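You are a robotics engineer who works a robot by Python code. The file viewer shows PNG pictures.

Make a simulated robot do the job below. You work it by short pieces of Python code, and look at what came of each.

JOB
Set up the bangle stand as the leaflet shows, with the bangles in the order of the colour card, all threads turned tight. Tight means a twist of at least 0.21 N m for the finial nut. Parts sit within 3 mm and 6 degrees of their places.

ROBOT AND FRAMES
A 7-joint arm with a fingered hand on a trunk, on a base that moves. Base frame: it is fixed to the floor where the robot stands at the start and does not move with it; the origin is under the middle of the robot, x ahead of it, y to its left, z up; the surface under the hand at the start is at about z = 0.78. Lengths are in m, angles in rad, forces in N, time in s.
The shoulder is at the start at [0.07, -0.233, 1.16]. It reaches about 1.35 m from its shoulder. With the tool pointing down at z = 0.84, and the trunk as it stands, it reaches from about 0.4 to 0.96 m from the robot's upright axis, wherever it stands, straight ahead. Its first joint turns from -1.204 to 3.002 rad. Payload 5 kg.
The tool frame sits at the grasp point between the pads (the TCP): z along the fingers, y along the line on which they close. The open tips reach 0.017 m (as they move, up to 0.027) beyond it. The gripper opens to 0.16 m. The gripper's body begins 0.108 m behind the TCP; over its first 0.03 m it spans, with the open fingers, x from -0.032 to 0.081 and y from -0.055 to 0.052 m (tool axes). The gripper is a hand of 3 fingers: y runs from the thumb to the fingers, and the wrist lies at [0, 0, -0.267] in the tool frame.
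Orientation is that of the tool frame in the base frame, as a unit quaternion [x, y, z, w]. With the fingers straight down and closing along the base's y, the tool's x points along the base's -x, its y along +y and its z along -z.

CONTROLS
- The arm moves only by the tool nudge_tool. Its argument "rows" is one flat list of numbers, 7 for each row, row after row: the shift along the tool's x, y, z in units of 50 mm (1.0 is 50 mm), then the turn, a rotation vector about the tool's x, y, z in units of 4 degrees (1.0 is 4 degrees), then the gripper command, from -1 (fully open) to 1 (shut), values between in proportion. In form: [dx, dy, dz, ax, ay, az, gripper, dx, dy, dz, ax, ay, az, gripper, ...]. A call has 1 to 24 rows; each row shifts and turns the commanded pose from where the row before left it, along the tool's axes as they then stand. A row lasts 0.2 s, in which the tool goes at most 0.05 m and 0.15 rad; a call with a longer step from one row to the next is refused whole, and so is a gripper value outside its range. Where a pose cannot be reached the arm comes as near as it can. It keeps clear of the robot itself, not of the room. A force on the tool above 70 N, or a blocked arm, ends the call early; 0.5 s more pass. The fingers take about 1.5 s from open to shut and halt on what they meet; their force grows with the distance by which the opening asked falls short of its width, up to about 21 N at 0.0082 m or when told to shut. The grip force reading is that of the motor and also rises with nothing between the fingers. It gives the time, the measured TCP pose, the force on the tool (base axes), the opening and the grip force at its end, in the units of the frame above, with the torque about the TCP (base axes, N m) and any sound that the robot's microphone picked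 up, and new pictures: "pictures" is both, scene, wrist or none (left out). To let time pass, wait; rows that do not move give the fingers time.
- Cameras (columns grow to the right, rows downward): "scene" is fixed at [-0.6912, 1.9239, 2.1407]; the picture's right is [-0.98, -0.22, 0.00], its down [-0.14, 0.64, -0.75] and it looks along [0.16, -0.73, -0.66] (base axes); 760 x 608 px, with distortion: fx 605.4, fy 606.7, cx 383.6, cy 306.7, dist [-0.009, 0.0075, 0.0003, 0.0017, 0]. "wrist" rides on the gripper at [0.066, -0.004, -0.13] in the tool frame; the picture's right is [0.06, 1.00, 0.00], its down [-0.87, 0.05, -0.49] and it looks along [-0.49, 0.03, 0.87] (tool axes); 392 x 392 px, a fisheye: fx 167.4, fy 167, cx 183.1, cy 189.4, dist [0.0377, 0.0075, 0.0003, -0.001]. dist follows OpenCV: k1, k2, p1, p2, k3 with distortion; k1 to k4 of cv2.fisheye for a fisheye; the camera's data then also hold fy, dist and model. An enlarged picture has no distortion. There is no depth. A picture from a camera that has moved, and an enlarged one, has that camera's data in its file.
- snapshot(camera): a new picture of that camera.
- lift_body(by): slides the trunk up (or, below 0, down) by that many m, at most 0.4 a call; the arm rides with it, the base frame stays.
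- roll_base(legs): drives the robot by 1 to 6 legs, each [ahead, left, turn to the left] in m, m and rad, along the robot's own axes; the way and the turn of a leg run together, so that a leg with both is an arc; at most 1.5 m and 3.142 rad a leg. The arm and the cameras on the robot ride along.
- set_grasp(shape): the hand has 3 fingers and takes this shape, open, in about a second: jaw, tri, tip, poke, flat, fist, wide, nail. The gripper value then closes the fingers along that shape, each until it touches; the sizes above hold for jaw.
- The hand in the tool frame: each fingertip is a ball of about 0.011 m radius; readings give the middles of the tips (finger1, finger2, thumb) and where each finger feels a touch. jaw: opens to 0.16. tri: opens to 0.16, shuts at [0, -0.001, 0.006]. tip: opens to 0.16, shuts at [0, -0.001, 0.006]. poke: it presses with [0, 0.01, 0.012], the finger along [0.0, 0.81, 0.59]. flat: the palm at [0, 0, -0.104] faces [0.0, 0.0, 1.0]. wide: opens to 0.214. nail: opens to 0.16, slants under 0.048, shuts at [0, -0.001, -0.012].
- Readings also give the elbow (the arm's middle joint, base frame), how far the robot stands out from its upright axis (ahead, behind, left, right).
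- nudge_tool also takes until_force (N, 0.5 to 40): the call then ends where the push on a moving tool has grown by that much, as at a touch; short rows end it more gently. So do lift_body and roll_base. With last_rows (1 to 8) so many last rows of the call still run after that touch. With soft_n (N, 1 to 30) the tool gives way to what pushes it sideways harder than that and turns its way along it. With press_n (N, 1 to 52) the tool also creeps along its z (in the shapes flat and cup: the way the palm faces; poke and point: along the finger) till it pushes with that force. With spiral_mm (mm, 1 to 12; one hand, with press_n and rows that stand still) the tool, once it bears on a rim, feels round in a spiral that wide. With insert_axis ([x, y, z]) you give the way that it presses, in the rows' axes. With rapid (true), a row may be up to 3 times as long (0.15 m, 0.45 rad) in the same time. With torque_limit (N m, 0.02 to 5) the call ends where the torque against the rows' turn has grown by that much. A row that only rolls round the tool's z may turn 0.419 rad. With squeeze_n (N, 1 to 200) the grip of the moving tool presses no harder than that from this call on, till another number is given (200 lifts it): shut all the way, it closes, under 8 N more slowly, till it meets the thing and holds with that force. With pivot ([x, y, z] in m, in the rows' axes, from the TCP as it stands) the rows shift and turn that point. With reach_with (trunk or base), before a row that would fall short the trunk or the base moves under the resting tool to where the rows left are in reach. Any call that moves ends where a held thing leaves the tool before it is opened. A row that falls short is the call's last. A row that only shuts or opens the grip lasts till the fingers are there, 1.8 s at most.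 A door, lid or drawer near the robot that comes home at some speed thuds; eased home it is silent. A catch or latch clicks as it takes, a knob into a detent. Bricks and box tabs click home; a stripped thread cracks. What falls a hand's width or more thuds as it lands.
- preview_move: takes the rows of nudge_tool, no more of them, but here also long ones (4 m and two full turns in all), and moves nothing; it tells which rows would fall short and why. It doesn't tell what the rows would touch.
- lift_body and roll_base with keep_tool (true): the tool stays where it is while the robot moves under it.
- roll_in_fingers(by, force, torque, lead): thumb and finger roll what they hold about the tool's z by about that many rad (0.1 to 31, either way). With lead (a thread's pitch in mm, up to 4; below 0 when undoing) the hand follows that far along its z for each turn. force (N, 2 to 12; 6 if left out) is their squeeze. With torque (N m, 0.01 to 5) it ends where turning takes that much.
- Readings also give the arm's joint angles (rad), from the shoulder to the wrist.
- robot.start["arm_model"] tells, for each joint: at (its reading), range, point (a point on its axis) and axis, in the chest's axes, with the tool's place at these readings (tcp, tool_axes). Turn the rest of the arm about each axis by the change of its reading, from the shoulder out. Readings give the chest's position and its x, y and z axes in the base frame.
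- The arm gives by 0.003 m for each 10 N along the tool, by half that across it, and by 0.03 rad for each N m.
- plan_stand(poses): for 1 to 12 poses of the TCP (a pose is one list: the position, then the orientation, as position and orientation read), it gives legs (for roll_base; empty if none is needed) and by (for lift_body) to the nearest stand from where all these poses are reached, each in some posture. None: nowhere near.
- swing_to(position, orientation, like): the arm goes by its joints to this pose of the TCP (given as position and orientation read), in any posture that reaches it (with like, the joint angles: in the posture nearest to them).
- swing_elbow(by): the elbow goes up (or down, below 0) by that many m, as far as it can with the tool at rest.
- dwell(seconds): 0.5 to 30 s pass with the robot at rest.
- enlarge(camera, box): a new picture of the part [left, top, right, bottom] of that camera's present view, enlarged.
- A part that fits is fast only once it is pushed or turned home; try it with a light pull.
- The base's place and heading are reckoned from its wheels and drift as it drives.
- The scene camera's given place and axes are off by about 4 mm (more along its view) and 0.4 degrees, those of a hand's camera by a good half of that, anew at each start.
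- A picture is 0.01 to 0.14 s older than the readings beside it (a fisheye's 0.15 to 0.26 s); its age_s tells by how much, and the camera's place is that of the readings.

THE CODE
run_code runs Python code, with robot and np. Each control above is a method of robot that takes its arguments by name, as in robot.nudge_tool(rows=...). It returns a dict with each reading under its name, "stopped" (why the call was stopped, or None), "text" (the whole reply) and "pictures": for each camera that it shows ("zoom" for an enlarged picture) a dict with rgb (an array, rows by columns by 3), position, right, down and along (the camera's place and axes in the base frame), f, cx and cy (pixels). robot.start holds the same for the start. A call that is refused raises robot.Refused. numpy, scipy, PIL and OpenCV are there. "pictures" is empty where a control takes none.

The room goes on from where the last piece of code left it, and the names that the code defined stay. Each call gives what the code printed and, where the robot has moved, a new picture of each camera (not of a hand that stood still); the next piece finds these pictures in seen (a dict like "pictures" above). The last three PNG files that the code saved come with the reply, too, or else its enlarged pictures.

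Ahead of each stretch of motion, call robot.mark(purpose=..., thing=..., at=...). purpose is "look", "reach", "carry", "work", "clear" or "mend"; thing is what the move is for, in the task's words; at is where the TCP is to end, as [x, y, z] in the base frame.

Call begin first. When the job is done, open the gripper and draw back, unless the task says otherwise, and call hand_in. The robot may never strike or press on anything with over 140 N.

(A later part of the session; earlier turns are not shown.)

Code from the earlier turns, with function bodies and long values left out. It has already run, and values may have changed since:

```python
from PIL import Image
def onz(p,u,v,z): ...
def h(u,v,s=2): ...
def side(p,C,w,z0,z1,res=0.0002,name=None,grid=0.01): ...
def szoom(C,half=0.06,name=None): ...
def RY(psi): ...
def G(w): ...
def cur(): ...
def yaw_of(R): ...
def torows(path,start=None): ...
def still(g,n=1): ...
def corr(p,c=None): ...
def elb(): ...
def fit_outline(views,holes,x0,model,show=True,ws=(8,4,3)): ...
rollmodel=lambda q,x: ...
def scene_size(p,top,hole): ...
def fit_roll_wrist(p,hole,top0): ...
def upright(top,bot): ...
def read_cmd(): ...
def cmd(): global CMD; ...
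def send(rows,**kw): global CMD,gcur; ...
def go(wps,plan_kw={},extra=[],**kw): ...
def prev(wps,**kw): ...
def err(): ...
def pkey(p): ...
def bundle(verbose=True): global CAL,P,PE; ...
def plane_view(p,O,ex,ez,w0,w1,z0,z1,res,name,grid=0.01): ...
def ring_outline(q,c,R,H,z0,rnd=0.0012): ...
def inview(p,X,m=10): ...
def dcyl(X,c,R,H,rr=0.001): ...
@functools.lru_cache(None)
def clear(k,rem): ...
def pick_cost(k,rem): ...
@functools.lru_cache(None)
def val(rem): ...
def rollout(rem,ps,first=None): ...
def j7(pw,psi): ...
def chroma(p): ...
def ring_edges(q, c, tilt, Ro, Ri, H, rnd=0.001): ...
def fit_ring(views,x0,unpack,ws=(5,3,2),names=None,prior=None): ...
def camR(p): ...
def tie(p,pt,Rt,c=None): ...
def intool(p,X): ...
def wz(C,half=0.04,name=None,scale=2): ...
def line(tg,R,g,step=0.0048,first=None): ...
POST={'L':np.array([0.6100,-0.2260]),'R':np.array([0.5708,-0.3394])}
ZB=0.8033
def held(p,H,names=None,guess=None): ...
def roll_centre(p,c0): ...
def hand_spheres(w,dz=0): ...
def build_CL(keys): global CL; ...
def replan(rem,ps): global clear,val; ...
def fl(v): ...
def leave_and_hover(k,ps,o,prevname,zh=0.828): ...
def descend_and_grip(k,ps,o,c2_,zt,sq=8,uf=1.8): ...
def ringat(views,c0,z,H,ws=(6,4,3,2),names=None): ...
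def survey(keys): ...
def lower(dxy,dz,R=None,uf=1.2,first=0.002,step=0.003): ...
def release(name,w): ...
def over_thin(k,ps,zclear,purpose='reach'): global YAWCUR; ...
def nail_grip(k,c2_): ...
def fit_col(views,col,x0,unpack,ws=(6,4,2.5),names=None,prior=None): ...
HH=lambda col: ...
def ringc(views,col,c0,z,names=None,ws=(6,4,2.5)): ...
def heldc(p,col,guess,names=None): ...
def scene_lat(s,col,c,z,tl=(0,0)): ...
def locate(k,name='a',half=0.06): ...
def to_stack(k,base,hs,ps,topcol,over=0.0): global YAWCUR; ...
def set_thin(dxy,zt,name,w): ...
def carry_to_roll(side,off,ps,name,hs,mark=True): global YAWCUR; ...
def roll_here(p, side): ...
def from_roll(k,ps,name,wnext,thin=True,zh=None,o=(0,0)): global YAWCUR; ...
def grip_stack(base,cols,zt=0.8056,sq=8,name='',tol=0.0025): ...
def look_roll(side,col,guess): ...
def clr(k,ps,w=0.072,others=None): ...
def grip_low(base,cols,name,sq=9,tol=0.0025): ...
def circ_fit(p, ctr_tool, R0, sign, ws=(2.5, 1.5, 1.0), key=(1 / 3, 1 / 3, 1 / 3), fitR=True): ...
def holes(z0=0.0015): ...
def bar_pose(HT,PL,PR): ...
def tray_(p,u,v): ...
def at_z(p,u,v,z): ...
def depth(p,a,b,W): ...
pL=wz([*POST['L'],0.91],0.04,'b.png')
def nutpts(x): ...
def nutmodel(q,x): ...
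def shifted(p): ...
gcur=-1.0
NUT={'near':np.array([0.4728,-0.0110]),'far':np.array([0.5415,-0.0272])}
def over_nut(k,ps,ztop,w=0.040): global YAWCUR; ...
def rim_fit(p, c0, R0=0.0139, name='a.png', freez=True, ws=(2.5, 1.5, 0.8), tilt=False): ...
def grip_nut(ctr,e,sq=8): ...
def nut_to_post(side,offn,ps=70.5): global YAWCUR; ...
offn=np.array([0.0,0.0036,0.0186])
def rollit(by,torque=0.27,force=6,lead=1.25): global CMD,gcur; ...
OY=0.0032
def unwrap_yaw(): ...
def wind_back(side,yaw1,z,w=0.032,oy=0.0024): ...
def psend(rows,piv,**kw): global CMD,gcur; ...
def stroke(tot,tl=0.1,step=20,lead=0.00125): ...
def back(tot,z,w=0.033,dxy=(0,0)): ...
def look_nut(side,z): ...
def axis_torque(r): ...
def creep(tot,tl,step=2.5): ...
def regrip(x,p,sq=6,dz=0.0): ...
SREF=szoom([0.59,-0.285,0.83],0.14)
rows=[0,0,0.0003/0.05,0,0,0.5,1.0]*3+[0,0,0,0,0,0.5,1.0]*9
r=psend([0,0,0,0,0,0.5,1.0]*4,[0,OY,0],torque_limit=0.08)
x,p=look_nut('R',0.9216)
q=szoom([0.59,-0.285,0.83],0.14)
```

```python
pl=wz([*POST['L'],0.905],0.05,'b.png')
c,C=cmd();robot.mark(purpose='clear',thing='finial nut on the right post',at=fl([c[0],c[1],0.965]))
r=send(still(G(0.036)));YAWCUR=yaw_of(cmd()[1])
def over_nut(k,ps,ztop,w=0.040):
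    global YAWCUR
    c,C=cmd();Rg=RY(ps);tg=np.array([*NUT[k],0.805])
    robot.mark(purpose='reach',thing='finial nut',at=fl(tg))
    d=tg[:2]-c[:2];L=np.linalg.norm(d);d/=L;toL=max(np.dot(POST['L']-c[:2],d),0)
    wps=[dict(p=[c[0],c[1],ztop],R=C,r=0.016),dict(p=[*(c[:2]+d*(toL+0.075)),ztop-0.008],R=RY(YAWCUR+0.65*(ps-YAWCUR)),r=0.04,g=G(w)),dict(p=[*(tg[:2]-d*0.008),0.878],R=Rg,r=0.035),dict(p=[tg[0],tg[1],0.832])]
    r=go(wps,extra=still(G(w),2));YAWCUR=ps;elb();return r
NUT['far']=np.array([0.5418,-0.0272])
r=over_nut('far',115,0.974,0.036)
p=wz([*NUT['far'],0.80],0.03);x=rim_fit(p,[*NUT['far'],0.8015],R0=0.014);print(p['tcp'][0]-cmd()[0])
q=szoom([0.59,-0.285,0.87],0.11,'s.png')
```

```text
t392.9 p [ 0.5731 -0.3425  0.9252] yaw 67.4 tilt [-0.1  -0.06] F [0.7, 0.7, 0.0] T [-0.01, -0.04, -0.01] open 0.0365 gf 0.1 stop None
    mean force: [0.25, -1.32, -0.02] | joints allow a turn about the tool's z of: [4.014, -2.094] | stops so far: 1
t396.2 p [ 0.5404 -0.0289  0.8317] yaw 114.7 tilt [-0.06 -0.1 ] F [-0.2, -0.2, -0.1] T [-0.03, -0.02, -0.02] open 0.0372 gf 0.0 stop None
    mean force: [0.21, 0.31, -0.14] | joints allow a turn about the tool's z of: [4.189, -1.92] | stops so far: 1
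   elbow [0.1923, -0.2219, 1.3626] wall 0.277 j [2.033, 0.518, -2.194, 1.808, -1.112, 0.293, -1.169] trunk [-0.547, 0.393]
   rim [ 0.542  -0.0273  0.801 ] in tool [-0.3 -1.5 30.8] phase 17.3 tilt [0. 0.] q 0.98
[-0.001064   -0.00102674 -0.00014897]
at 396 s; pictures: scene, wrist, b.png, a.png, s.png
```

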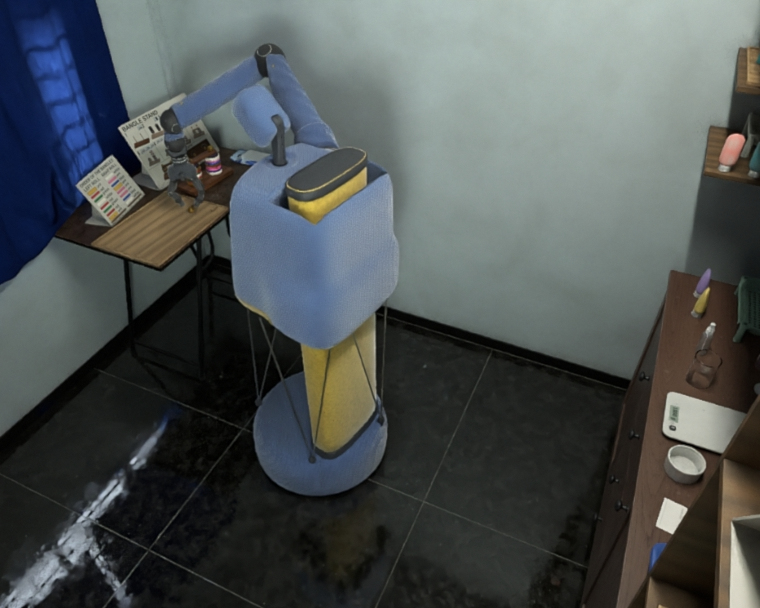

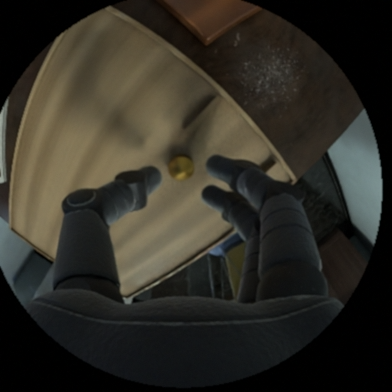

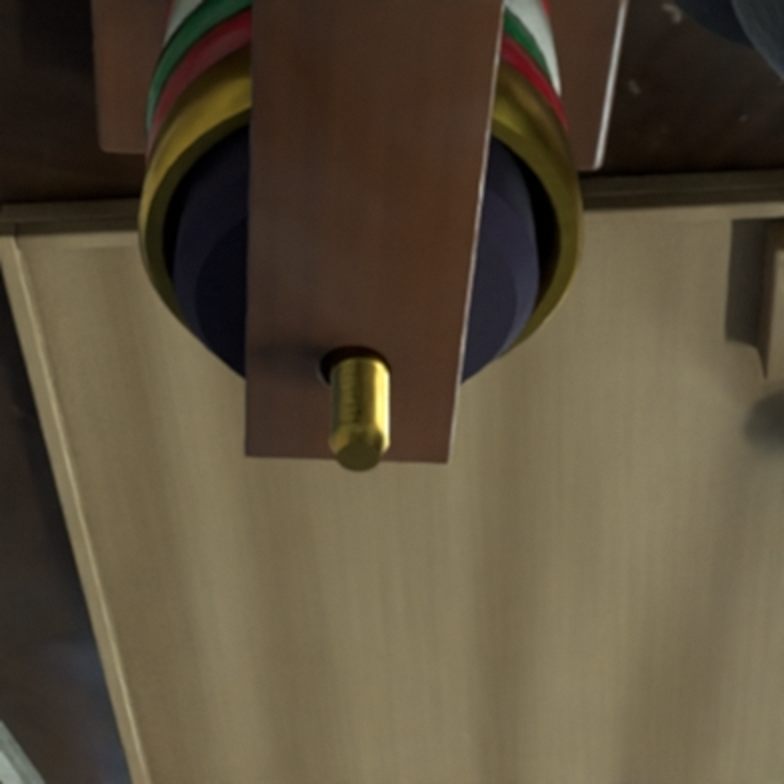

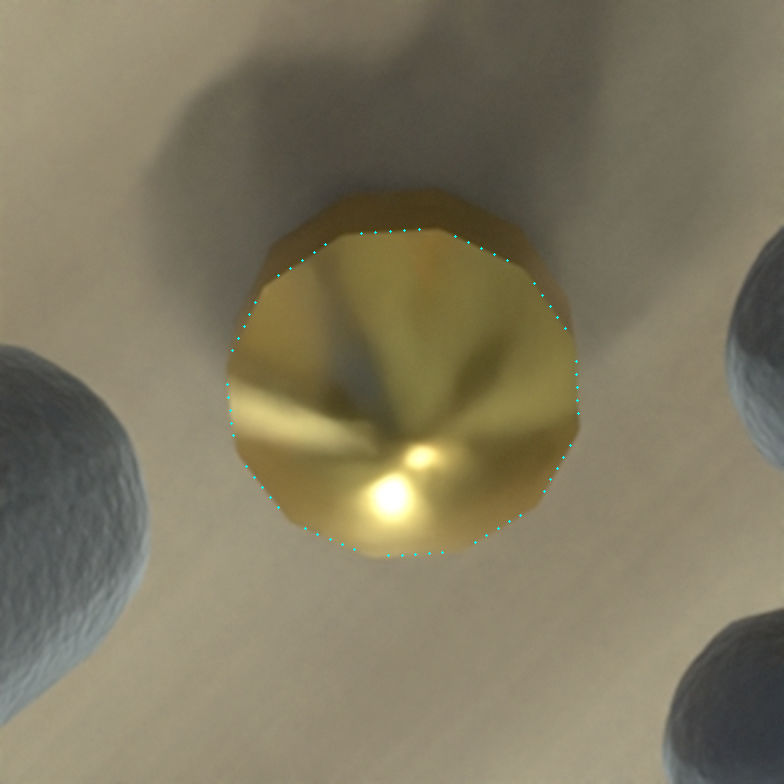

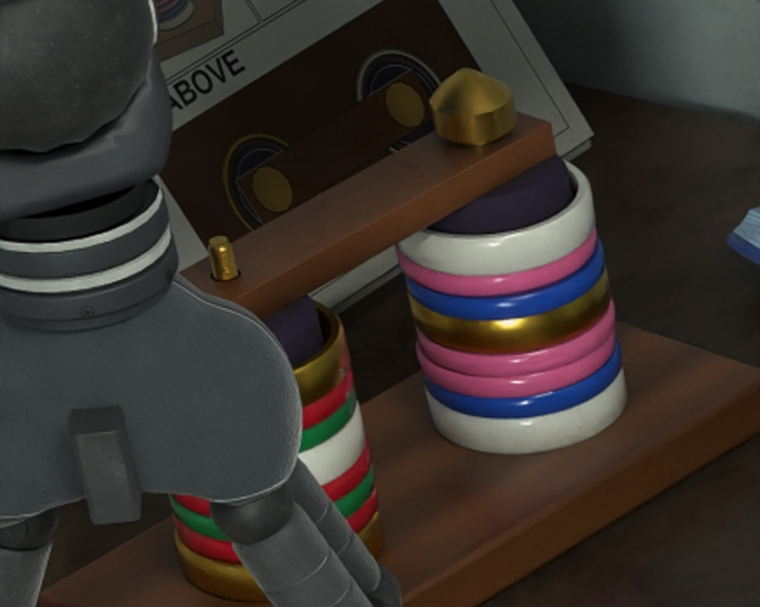

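```python
def grip_nut(ctr,e,sq=8):
    c,C=cmd();tg=np.array([*ctr,0.804])+C.apply([0,-0.0022,0])-0.5*np.array([e[0],e[1],0])
    zs=list(np.linspace(c[2]-0.004,0.8075,int(np.ceil((c[2]-0.004-0.8075)/0.0048))+1))+[0.805,0.8033,0.802,0.8008]
    r=send(torows([(np.array([tg[0],tg[1],z]),C,gcur) for z in zs],cmd()),until_force=1.6)
    if r['position'][2]>0.8075: print('STOPPED HIGH');return None
    r=send(still(1.0,4),squeeze_n=sq);print(r['fingertips']);return r
NUT['far']=np.array([0.542,-0.0273])
r=grip_nut(NUT['far'],p['tcp'][0]-cmd()[0])
p=wz([*NUT['far'],0.80],0.03);x=rim_fit(p,[*NUT['far'],0.801],R0=0.014,tilt=True)
```

```text
t398.6 p [ 0.5447 -0.0263  0.8042] yaw 114.7 tilt [-0.06 -0.1 ] F [-0.5, -0.2, 1.1] T [0.02, 0.01, 0.02] open 0.037 gf 0.1 stop stopped in row 9: the force on the tool changed by as much as was asked; the commanded pose now lies on the row's line, as far along as the tool got
    touch: [-, [-0.0154, 0.0262, 0.0189], [-0.0006, -0.0336, 0.0196]] | joints allow a turn about the tool's z of: [4.189, -1.92] | stops so far: 1 | stopped in row 9: the force on the tool changed by as much as was asked; the commanded pose now lies on the row's line, as far along as the tool got
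t399.9 p [ 0.5442 -0.0265  0.8045] yaw 114.7 tilt [ 0.1  -0.06] F [0.0, 0.4, 1.0] T [0.04, 0.0, -0.01] open 0.0189 gf 5.6 stop None
    mean force: [0.09, -0.17, 1.26] | touch: [[0.0094, 0.012, 0.0058], [-0.0135, 0.0156, 0.0134], [-0.0007, -0.014, 0.0073]] | joints allow a turn about the tool's z of: [4.189, -1.92] | stops so far: 1
[[0.0155, 0.0197, 0.0061], [-0.0148, 0.0196, 0.0063], [0.0007, -0.0224, 0.0052]]
   rim [ 0.5419 -0.0275  0.8011] in tool [0.6 2.1 3.3] phase 17.0 tilt [ 0.1 -0. ] q 0.78
at 400 s; pictures: scene, wrist, a.png
```

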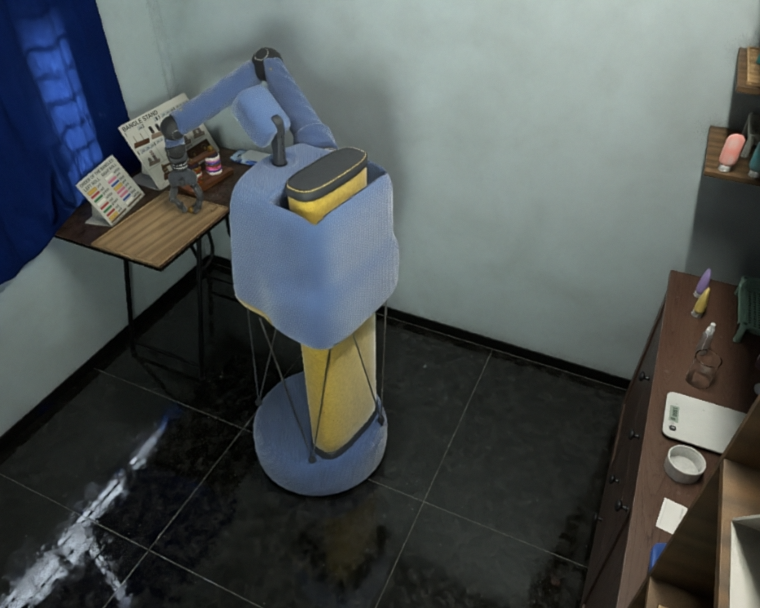

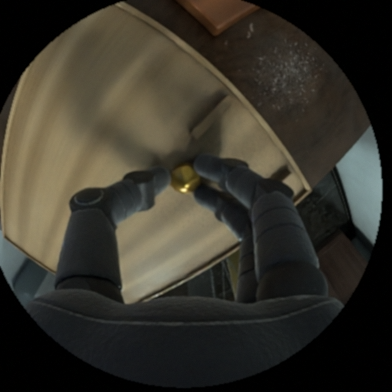

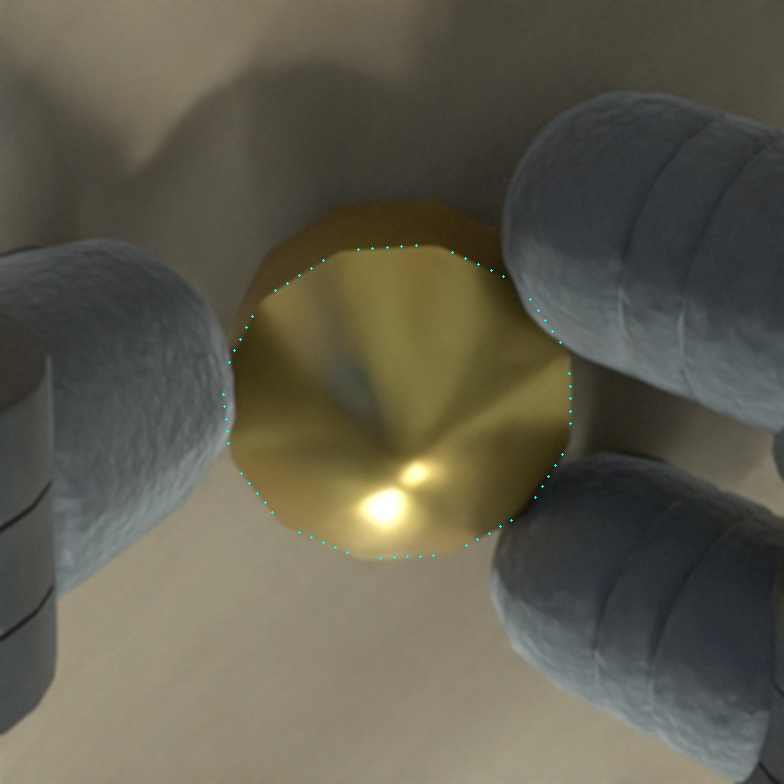

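```python
POST['L']=np.array([0.6104,-0.2277])
tg=np.array([*POST['L'],0.9115])-RY(158).apply(offn)
robot.mark(purpose='carry',thing='finial nut onto the left post',at=fl(tg))
c,C=cmd();r=send(still(1.0,2)+torows([(c+[0,0,z],C,1.0) for z in (0.002,0.006,0.010)],cmd())+still(1.0,2));print(r['fingertips'])
t,R=cur();p=wz(t+R.apply([0,0.003,0.004]),0.03);x=rim_fit(p,t+R.apply([0,0.003,0.004]),R0=0.014,tilt=True)
tipL=onz(corr(pl),*h(359,451),0.9203);cornL=[onz(corr(pl),*h(*u),0.9073) for u in ((246,457),(448,463))];holeL=onz(corr(pl),*h(355,367),0.9073)
gL,ql=ringc([pl],'gold',POST['L'],ZB+0.0684,'c');print(tipL,holeL,cornL,gL,ql)
tipL0=onz(corr(pL),*h(408,435),0.9203);gL0,ql=ringc([pL],'gold',POST['L'],ZB+0.0684);print(tipL0,gL0,ql,[onz(corr(pL),*h(*u),0.9073) for u in ((268,464),(524,479))])
```

```text
t401.6 p [ 0.5457 -0.026   0.8148] yaw 114.7 tilt [ 0.1  -0.06] F [-0.3, -0.6, 0.1] T [-0.03, 0.01, 0.0] open 0.0178 gf 7.7 stop None
    mean force: [0.07, 0.07, -0.61] | touch: [[0.0099, 0.0124, 0.0044], [-0.0084, 0.0152, 0.0063], [-0.0004, -0.01, 0.0039]] | joints allow a turn about the tool's z of: [4.189, -1.92] | stops so far: 1
[[0.0151, 0.0187, 0.0054], [-0.0146, 0.0206, 0.0062], [-0.0008, -0.0204, 0.0048]]
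   rim [ 0.5422 -0.0277  0.8113] in tool [0.2 3.2 3.7] phase 18.6 tilt [-1.8 -0.8] q 0.67
[ 0.61454343 -0.23011251  0.9203    ] [ 0.61512305 -0.23048276  0.9073    ] [array([ 0.63638513, -0.21729056,  0.9073    ]), array([ 0.60910424, -0.20651751,  0.9073    ])] [ 0.61427566 -0.22643898] 0.1
[ 0.60995629 -0.22765002  0.9203    ] [ 0.60993529 -0.22761304] 0.3 [array([ 0.63068183, -0.21480387,  0.9073    ]), array([ 0.60298355, -0.20446127,  0.9073    ])]
at 402 s; pictures: scene, wrist, a.png, c.png
```

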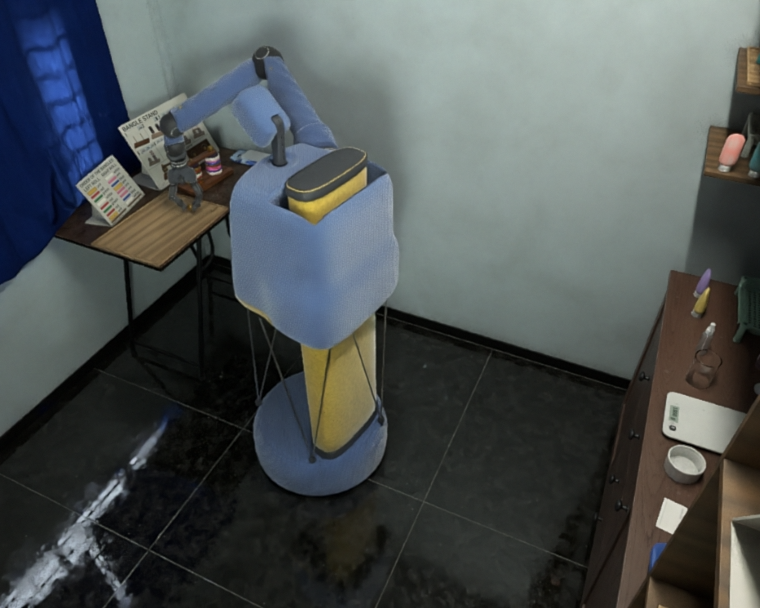

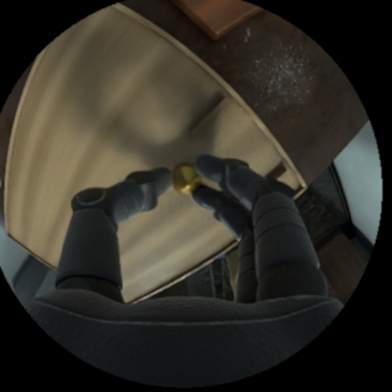

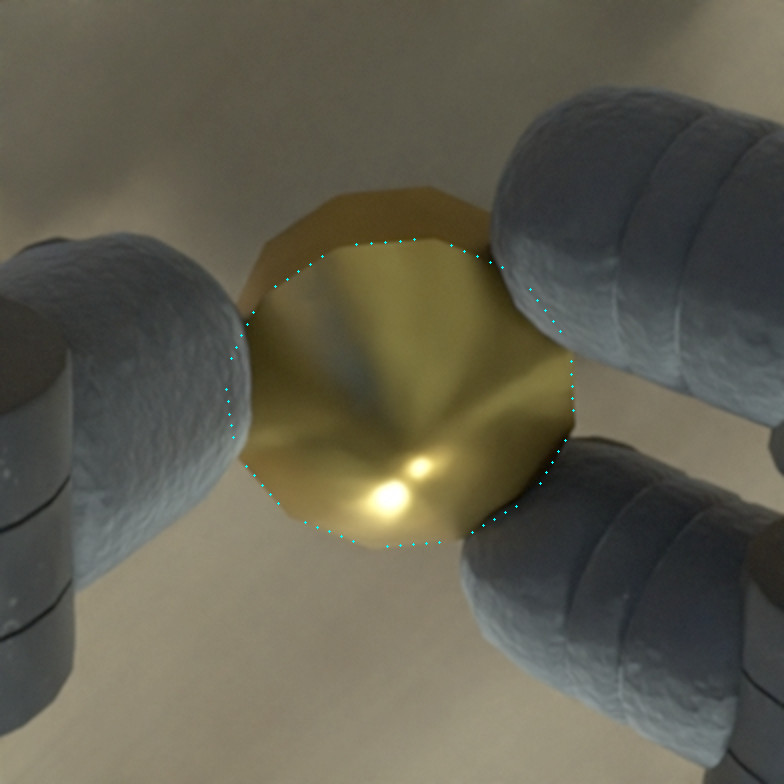

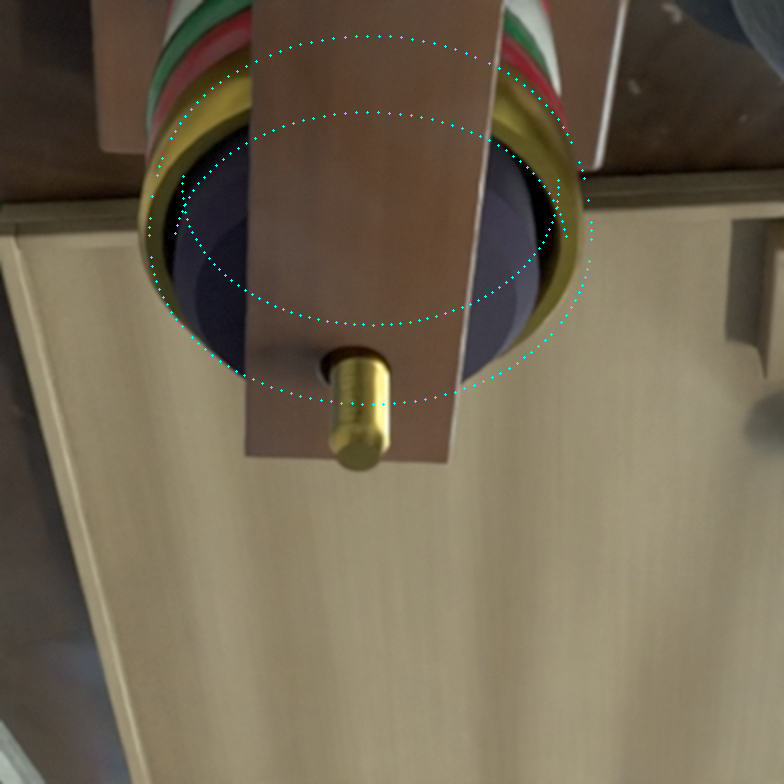

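```python
offn=np.array([0.0002,0.0033,0.0188])
c,C=cmd();ps=163;Rg=RY(ps);tg=np.array([*POST['L'],0.9203+0.005])-Rg.apply(offn)
d=tg[:2]-c[:2];L=np.linalg.norm(d);d/=L
wps=[dict(p=[c[0],c[1],0.868],R=C,r=0.035,v=0.025),dict(p=[*(c[:2]+d*(L-0.08)),0.96],R=RY(148),r=0.04),dict(p=[tg[0],tg[1],0.96],R=Rg,r=0.015),dict(p=tg)]
r=go(wps,plan_kw=dict(vmax=0.028,acc=0.008,v0=0.003),extra=still(1.0,3));YAWCUR=ps;elb()
t,R=cur();p=wz(t+R.apply([0,0.003,0.004]),0.03);x=rim_fit(p,t+R.apply([0,0.003,0.004]),R0=0.014,tilt=True)
p2=wz([*POST['L'],0.90],0.07,'b.png');g2,ql=ringc([p2],'gold',POST['L'],ZB+0.0684,'c');print(g2,ql,'gold minus nut',(g2-x[:2])*1e3,p['tcp'][0]-cmd()[0])
q=szoom([*POST['L'],0.925],0.02,'s.png')
```

```text
t405.1 p [ 0.6116 -0.2253  0.9451] yaw 162.9 tilt [-0.02 -0.11] F [0.3, 0.7, -0.2] T [0.03, 0.0, 0.03] open 0.0179 gf 7.8 stop None
    mean force: [-0.29, -0.61, -0.7] | touch: [[0.0104, 0.0132, 0.005], [-0.0081, 0.0139, 0.0056], [-0.0007, -0.0102, 0.0044]] | joints allow a turn about the tool's z of: [5.585, -0.524] | stops so far: 1
   elbow [0.1792, -0.2149, 1.3997] wall 0.281 j [2.126, 0.504, -2.327, 1.361, -1.22, 0.555, -2.47] trunk [-0.547, 0.393]
   rim [ 0.6104 -0.2286  0.9406] in tool [0.5 3.4 3.6] phase 8.0 tilt [ 0.9 -1.3] q 0.67
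[ 0.61120073 -0.22720682] 0.36 gold minus nut [0.78119661 1.43023548] [-2.26969296e-04 -7.56566298e-04  7.96596776e-05]
at 405 s; pictures: scene, wrist, b.png, c.png, s.png
```

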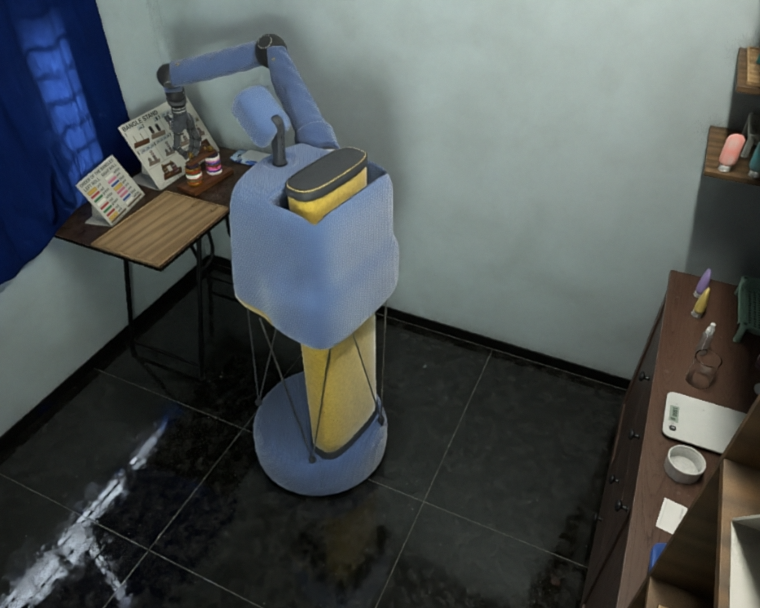

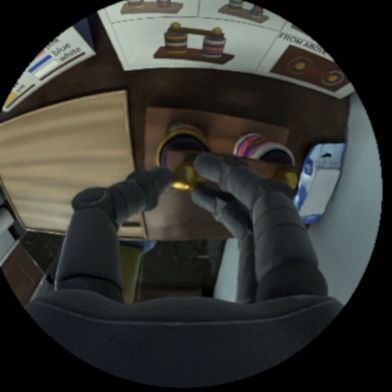

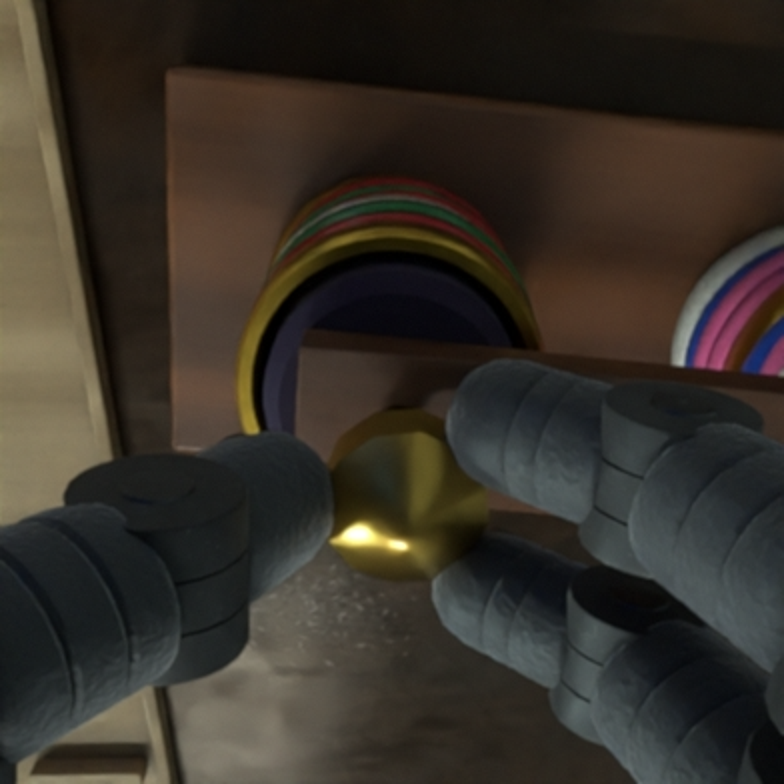

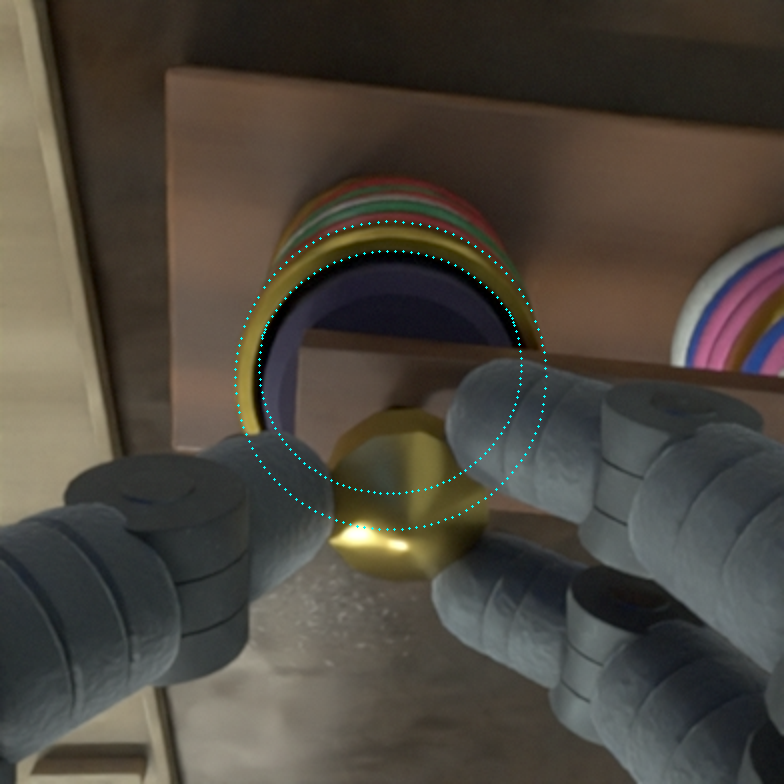

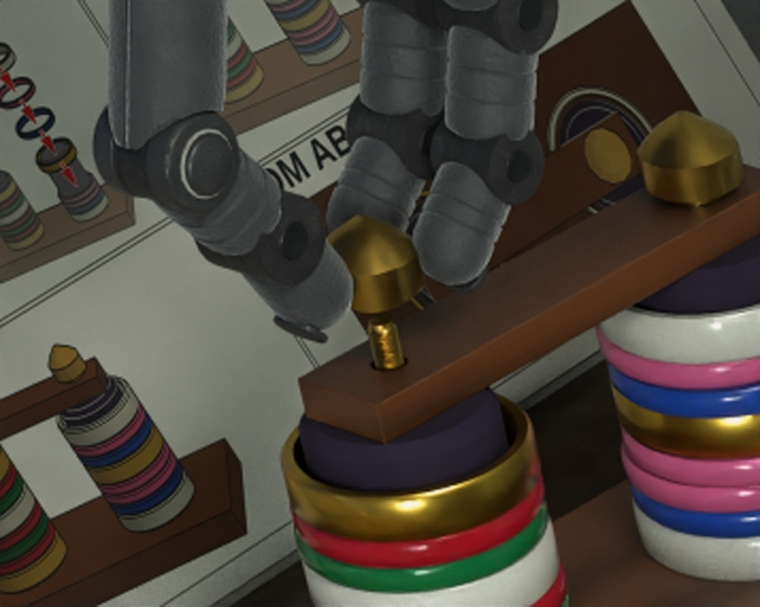

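```python
c1=onz(corr(p2),*h(299,347),0.9073);print('bar corner',c1,'tip est',c1[:2]+[-0.0211,-0.0133],(c1[:2]+[-0.0211,-0.0133]-x[:2])*1e3)
he=onz(corr(p2),*h(400,406),0.9073);print('hole far edge',he,he[:2]-0.0049*RY(163).apply([1,0,0])[:2]-x[:2])
im,e=side(shifted(q),POST['L'],0.03,0.90,0.955,res=0.00008,name='b.png',grid=0.002);print(e)
```

```text
bar corner [ 0.63178435 -0.21420885  0.9073    ] tip est [ 0.61068435 -0.22750885] [0.26481289 1.12821013]
hole far edge [ 0.61613436 -0.22984347  0.9073    ] [0.00102893 0.00022621]
[-0.85688443 -0.51550855  0.        ]
at 405 s; pictures: b.png
```

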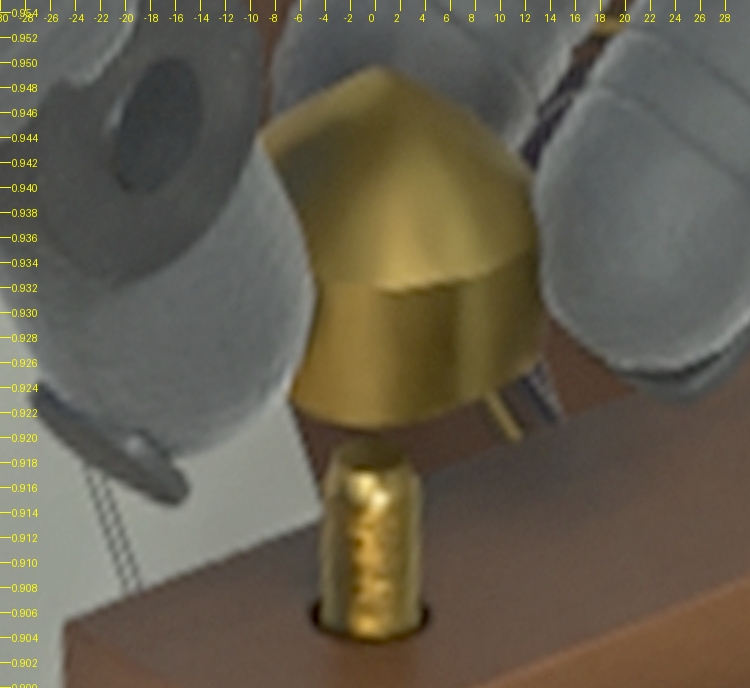

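```python
c,C=cmd()
zs=[c[2]-0.001,c[2]-0.003]+list(np.linspace(c[2]-0.0055,0.931,4))+[0.9298,0.9287,0.9277]
r=send(torows([(np.array([c[0]+0.0003,c[1]+0.0005,z]),C,1.0) for z in zs],cmd())+still(1.0,2),until_force=4.5)
x,p=look_nut('L',0.9268)
q=szoom([*POST['L'],0.92],0.02);im,e=side(shifted(q),POST['L'],0.03,0.89,0.945,res=0.00008,name='b.png',grid=0.002)
```

```text
t407.5 p [ 0.6109 -0.224   0.9293] yaw 162.8 tilt [-0.02 -0.11] F [0.1, -1.9, 0.7] T [0.0, -0.01, -0.01] open 0.0189 gf 8.1 stop None
    mean force: [0.12, -2.16, 1.08] | touch: [[0.0101, 0.0134, 0.0057], [-0.008, 0.0138, 0.0047], [-0.0018, -0.0111, 0.0038]] | joints allow a turn about the tool's z of: [5.585, -0.524] | stops so far: 1
   rim [ 0.6111 -0.2276  0.9262] in tool [1.1 3.3 2.3] phase 8.6 tilt [ 0. -0.] q 0.58
   tcp [ 0.611  -0.2241  0.9285] cmd [ 0.6115 -0.224   0.9277]
at 408 s; pictures: scene, wrist, a.png, b.png
```

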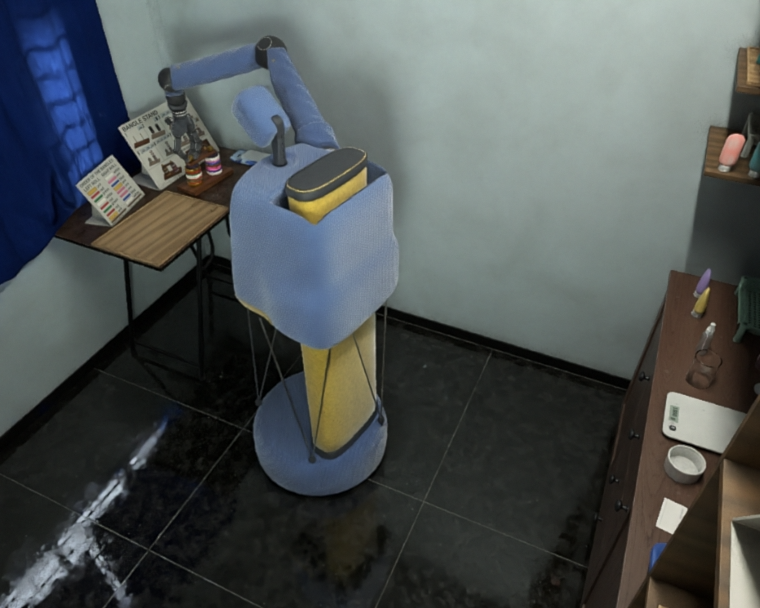

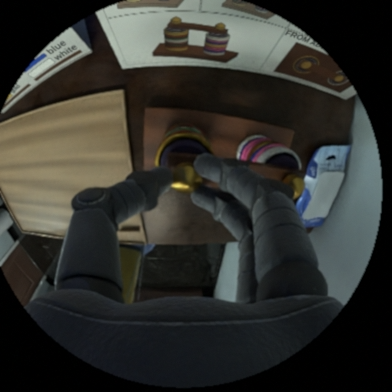

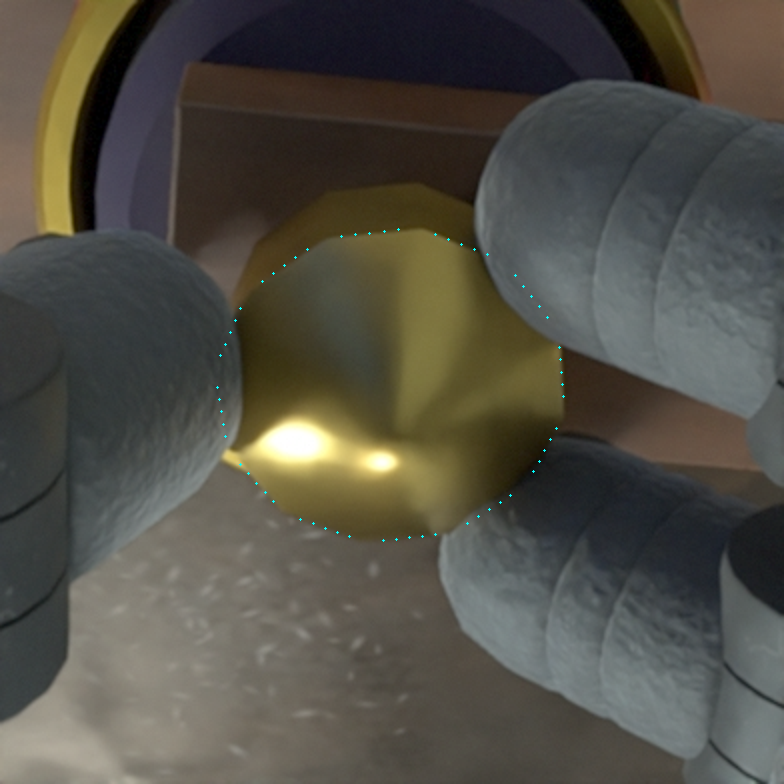

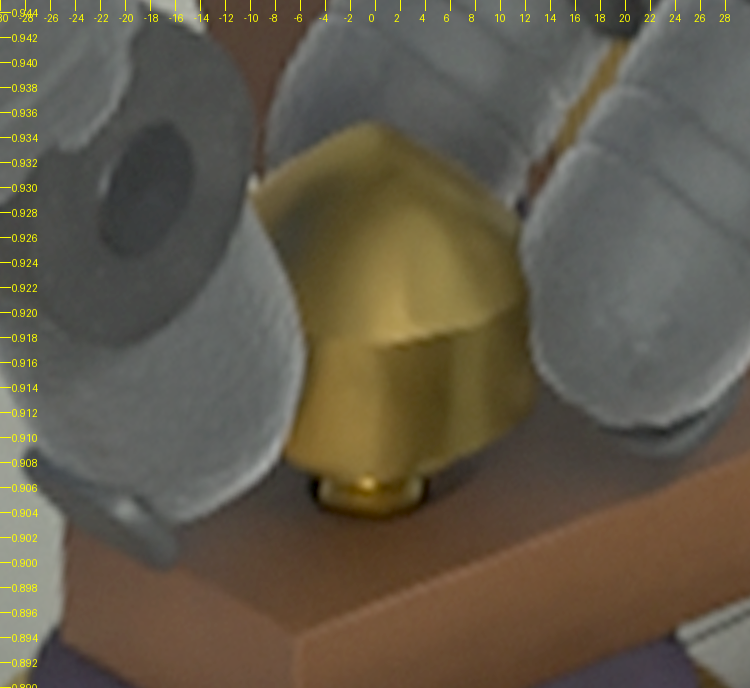

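```python
c,C=cmd();robot.mark(purpose='work',thing='finial nut on the left post',at=fl([*POST['L'],0.925]))
def stroke(tot,tl=0.1,step=20,lead=0.0011,dxy=(0,0),**kw):
    n=int(np.ceil(tot/step-1))+2;wt=np.ones(n);wt[[0,-1]]=0.5;wt*=tot/wt.sum();sh=cmd()[1].inv().apply([dxy[0],dxy[1],0])/0.05
    rows=sum([[*(map(float,sh[:2]) if i==0 else (0,0)),float(lead*a/360/0.05),0,0,float(a/4),1.0] for i,a in enumerate(wt)],[])
    return psend(rows,[0,OY,0],torque_limit=tl,**kw)
r=stroke(306,dxy=(-0.0003,-0.0003));elb()
if not r['stopped']:
    r=back(318,0.9274);elb()
    x,p=look_nut('L',0.9255)
    q=szoom([*POST['L'],0.92],0.02);im,e=side(shifted(q),POST['L'],0.03,0.89,0.945,res=0.00008,name='b.png',grid=0.002)
```

```text
t411.9 p [ 0.6085 -0.2241  0.925 ] yaw -142.8 tilt [-0.07  0.22] F [0.1, -1.6, -0.5] T [-0.01, -0.03, 0.01] open 0.019 gf 7.9 stop None
    touch: [[0.0103, 0.013, 0.0021], [-0.0091, 0.0131, 0.0054], [-0.0003, -0.0105, 0.0018]] | joints allow a turn about the tool's z of: [0.175, -5.934] | stops so far: 1
   elbow [0.1794, -0.2449, 1.3453] wall 0.252 j [2.007, 0.571, -2.112, 1.337, -1.372, 0.417, 2.801] trunk [-0.547, 0.393]
t416.8 p [ 0.6115 -0.2235  0.9263] yaw 175.0 tilt [-0.11  0.01] F [0.1, 0.7, -0.1] T [-0.01, 0.02, -0.02] open 0.0324 gf 0.2 stop None
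    joints allow a turn about the tool's z of: [5.76, -0.349] | stops so far: 1
   elbow [0.1824, -0.1864, 1.4296] wall 0.310 j [2.19, 0.443, -2.517, 1.407, -1.014, 0.641, -2.573] trunk [-0.547, 0.393]
   rim [ 0.6117 -0.2271  0.927 ] in tool [1.3 3.5 0.1] phase 7.2 tilt [0. 0.] q 0.95
   tcp [ 0.6106 -0.2235  0.9272] cmd [ 0.6105 -0.2242  0.9274]
at 417 s; pictures: scene, wrist, a.png, b.png
```

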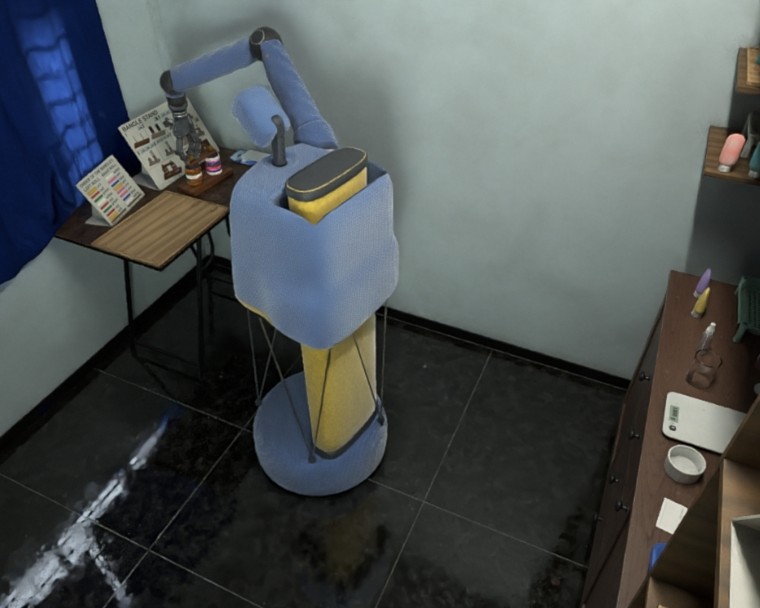

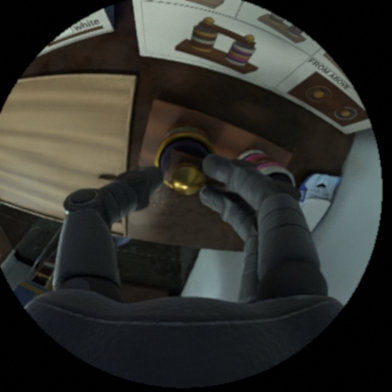

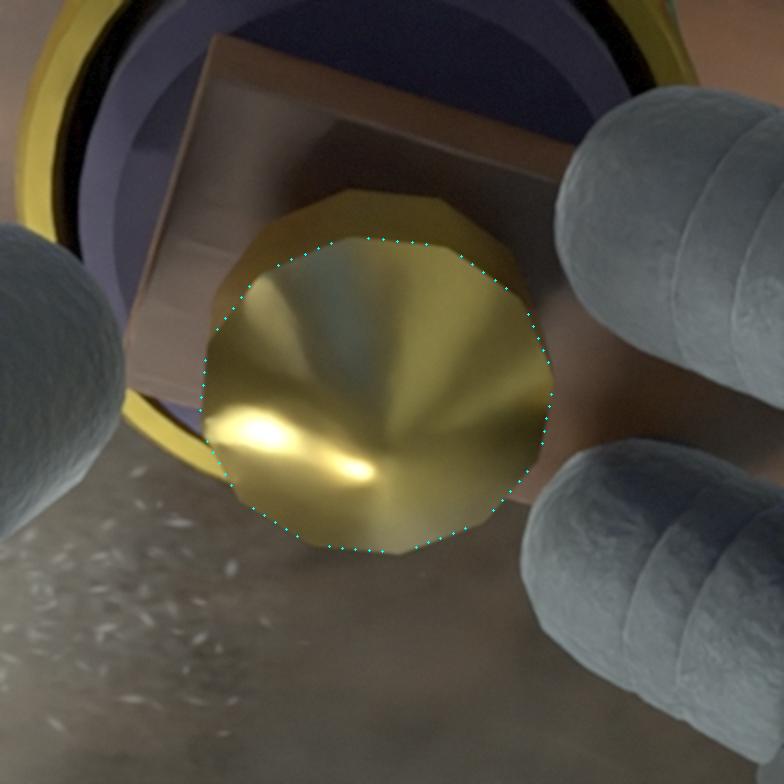

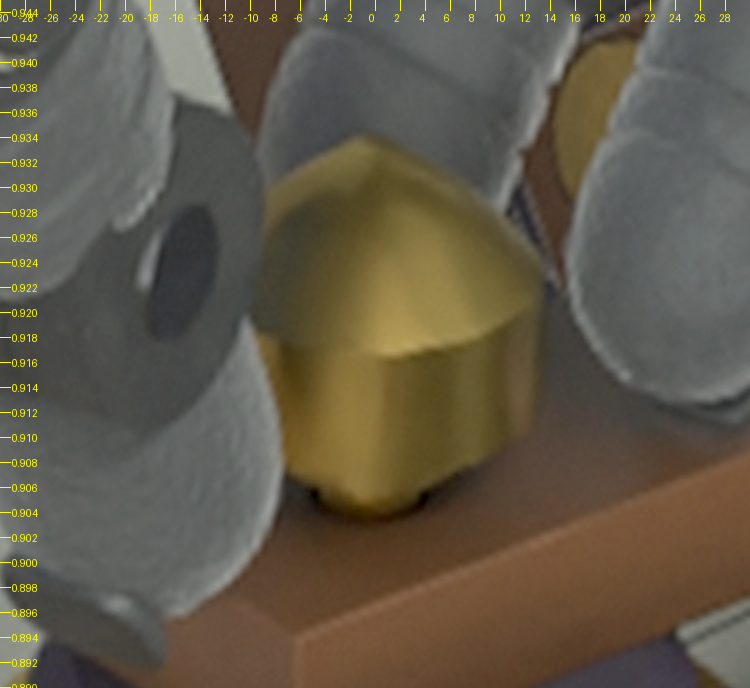

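```python
for i,(z,zr) in enumerate(((0.9274,0.925),(0.9272,0.924),(0.9265,0.923))):
    r=regrip(x,p,sq=9)
    if not(r['grasp_force']>4 and np.linalg.norm(r['mean force'])<3.5): print('CHECK GRIP');break
    r=stroke(318,tl=0.1,step=20 if i<2 else 16)
    if r['stopped']: break
    r=back(318,z)
    x,p=look_nut('L',zr)
elb()
q=szoom([*POST['L'],0.92],0.02);im,e=side(shifted(q),POST['L'],0.03,0.89,0.945,res=0.00008,name='b.png',grid=0.002)
```

```text
t418.7 p [ 0.6115 -0.2236  0.9273] yaw 174.8 tilt [-0.11  0.01] F [0.0, -1.6, -0.5] T [-0.03, -0.01, -0.02] open 0.018 gf 8.0 stop None
    mean force: [0.08, -1.37, -0.01] | touch: [[0.0098, 0.012, 0.0058], [-0.0093, 0.0153, 0.0054], [0.0005, -0.0098, 0.0028]] | joints allow a turn about the tool's z of: [5.76, -0.349] | stops so far: 1
t422.8 p [ 0.6084 -0.2242  0.9256] yaw -143.2 tilt [-0.14  0.07] F [-0.6, -1.2, -0.4] T [-0.03, -0.01, 0.02] open 0.0165 gf 6.6 stop None
    touch: [[0.0098, 0.0123, 0.0055], [-0.0091, 0.0146, 0.0045], [0.0004, -0.0103, 0.0014]] | joints allow a turn about the tool's z of: [0.175, -5.934] | stops so far: 1
t427.4 p [ 0.6108 -0.2258  0.9255] yaw 175.0 tilt [-0.11  0.12] F [0.0, 0.5, 0.0] T [0.02, 0.0, 0.0] open 0.0325 gf 0.1 stop None
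    joints allow a turn about the tool's z of: [5.76, -0.349] | stops so far: 1
   rim [ 0.6117 -0.2293  0.9243] in tool [0.6 4.2 2.3] phase 0.2 tilt [0. 0.] q 0.97
   tcp [ 0.6115 -0.2251  0.9266] cmd [ 0.6112 -0.2242  0.9274]
t428.4 p [ 0.611  -0.2254  0.9259] yaw 174.8 tilt [-0.11  0.01] F [-0.7, 1.2, -0.4] T [0.01, -0.03, -0.02] open 0.0177 gf 6.4 stop None
    mean force: [-0.41, -0.39, -0.09] | touch: [[0.0089, 0.0126, 0.0055], [-0.008, 0.015, 0.0061], [0.0009, -0.01, 0.0038]] | joints allow a turn about the tool's z of: [5.76, -0.349] | stops so far: 1
t432.3 p [ 0.6086 -0.2256  0.9241] yaw -143.2 tilt [-0.33 -0.11] F [-2.3, 2.1, -0.5] T [-0.03, -0.03, 0.05] open 0.017 gf 6.9 stop None
    touch: [[0.009, 0.0122, 0.0042], [-0.0103, 0.0139, 0.0085], [0.0013, -0.0099, 0.003]] | joints allow a turn about the tool's z of: [0.175, -5.934] | stops so far: 1
t437.2 p [ 0.612  -0.2245  0.9257] yaw 175.0 tilt [ 0.11 -0.01] F [0.2, -0.3, 0.3] T [-0.02, -0.03, -0.02] open 0.0322 gf 0.1 stop None
    joints allow a turn about the tool's z of: [5.76, -0.349] | stops so far: 1
   rim [ 0.6113 -0.2276  0.9249] in tool [0.1 2.8 1.6] phase 8.8 tilt [0. 0.] q 0.93
   tcp [ 0.6114 -0.2249  0.9265] cmd [ 0.6113 -0.2254  0.9272]
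t438.5 p [ 0.6116 -0.2236  0.9261] yaw 174.6 tilt [0. 0.] F [1.2, 0.5, 0.5] T [-0.02, -0.01, -0.03] open 0.016 gf 8.8 stop None
    mean force: [-0.21, 0.42, -0.21] | touch: [[0.0098, 0.0128, 0.0054], [-0.0087, 0.014, 0.005], [-0.0003, -0.0098, 0.0027]] | joints allow a turn about the tool's z of: [5.76, -0.349] | stops so far: 1
t443.1 p [ 0.609  -0.2257  0.9243] yaw -143.2 tilt [-0.33  0.25] F [-1.9, -0.1, -0.8] T [-0.02, 0.0, 0.01] open 0.0149 gf 8.8 stop None
    touch: [[0.0103, 0.0125, 0.0053], [-0.0103, 0.0125, 0.0051], [0.0009, -0.009, 0.0039]] | joints allow a turn about the tool's z of: [0.175, -5.934] | stops so far: 1
t447.9 p [ 0.6113 -0.224   0.9257] yaw 174.7 tilt [-0.11  0.12] F [0.3, 0.0, -0.4] T [-0.02, -0.04, 0.0] open 0.0321 gf 0.1 stop None
    joints allow a turn about the tool's z of: [5.76, -0.349] | stops so far: 1
   rim [ 0.6117 -0.2273  0.923 ] in tool [0.8 2.8 3.1] phase 22.6 tilt [0. 0.] q 0.95
   tcp [ 0.6112 -0.2245  0.9261] cmd [ 0.6111 -0.2248  0.9265]
   elbow [0.1868, -0.1858, 1.4311] wall 0.311 j [2.185, 0.445, -2.515, 1.403, -1.016, 0.639, -2.571] trunk [-0.547, 0.393]
at 448 s; pictures: scene, wrist, a.png, b.png
```

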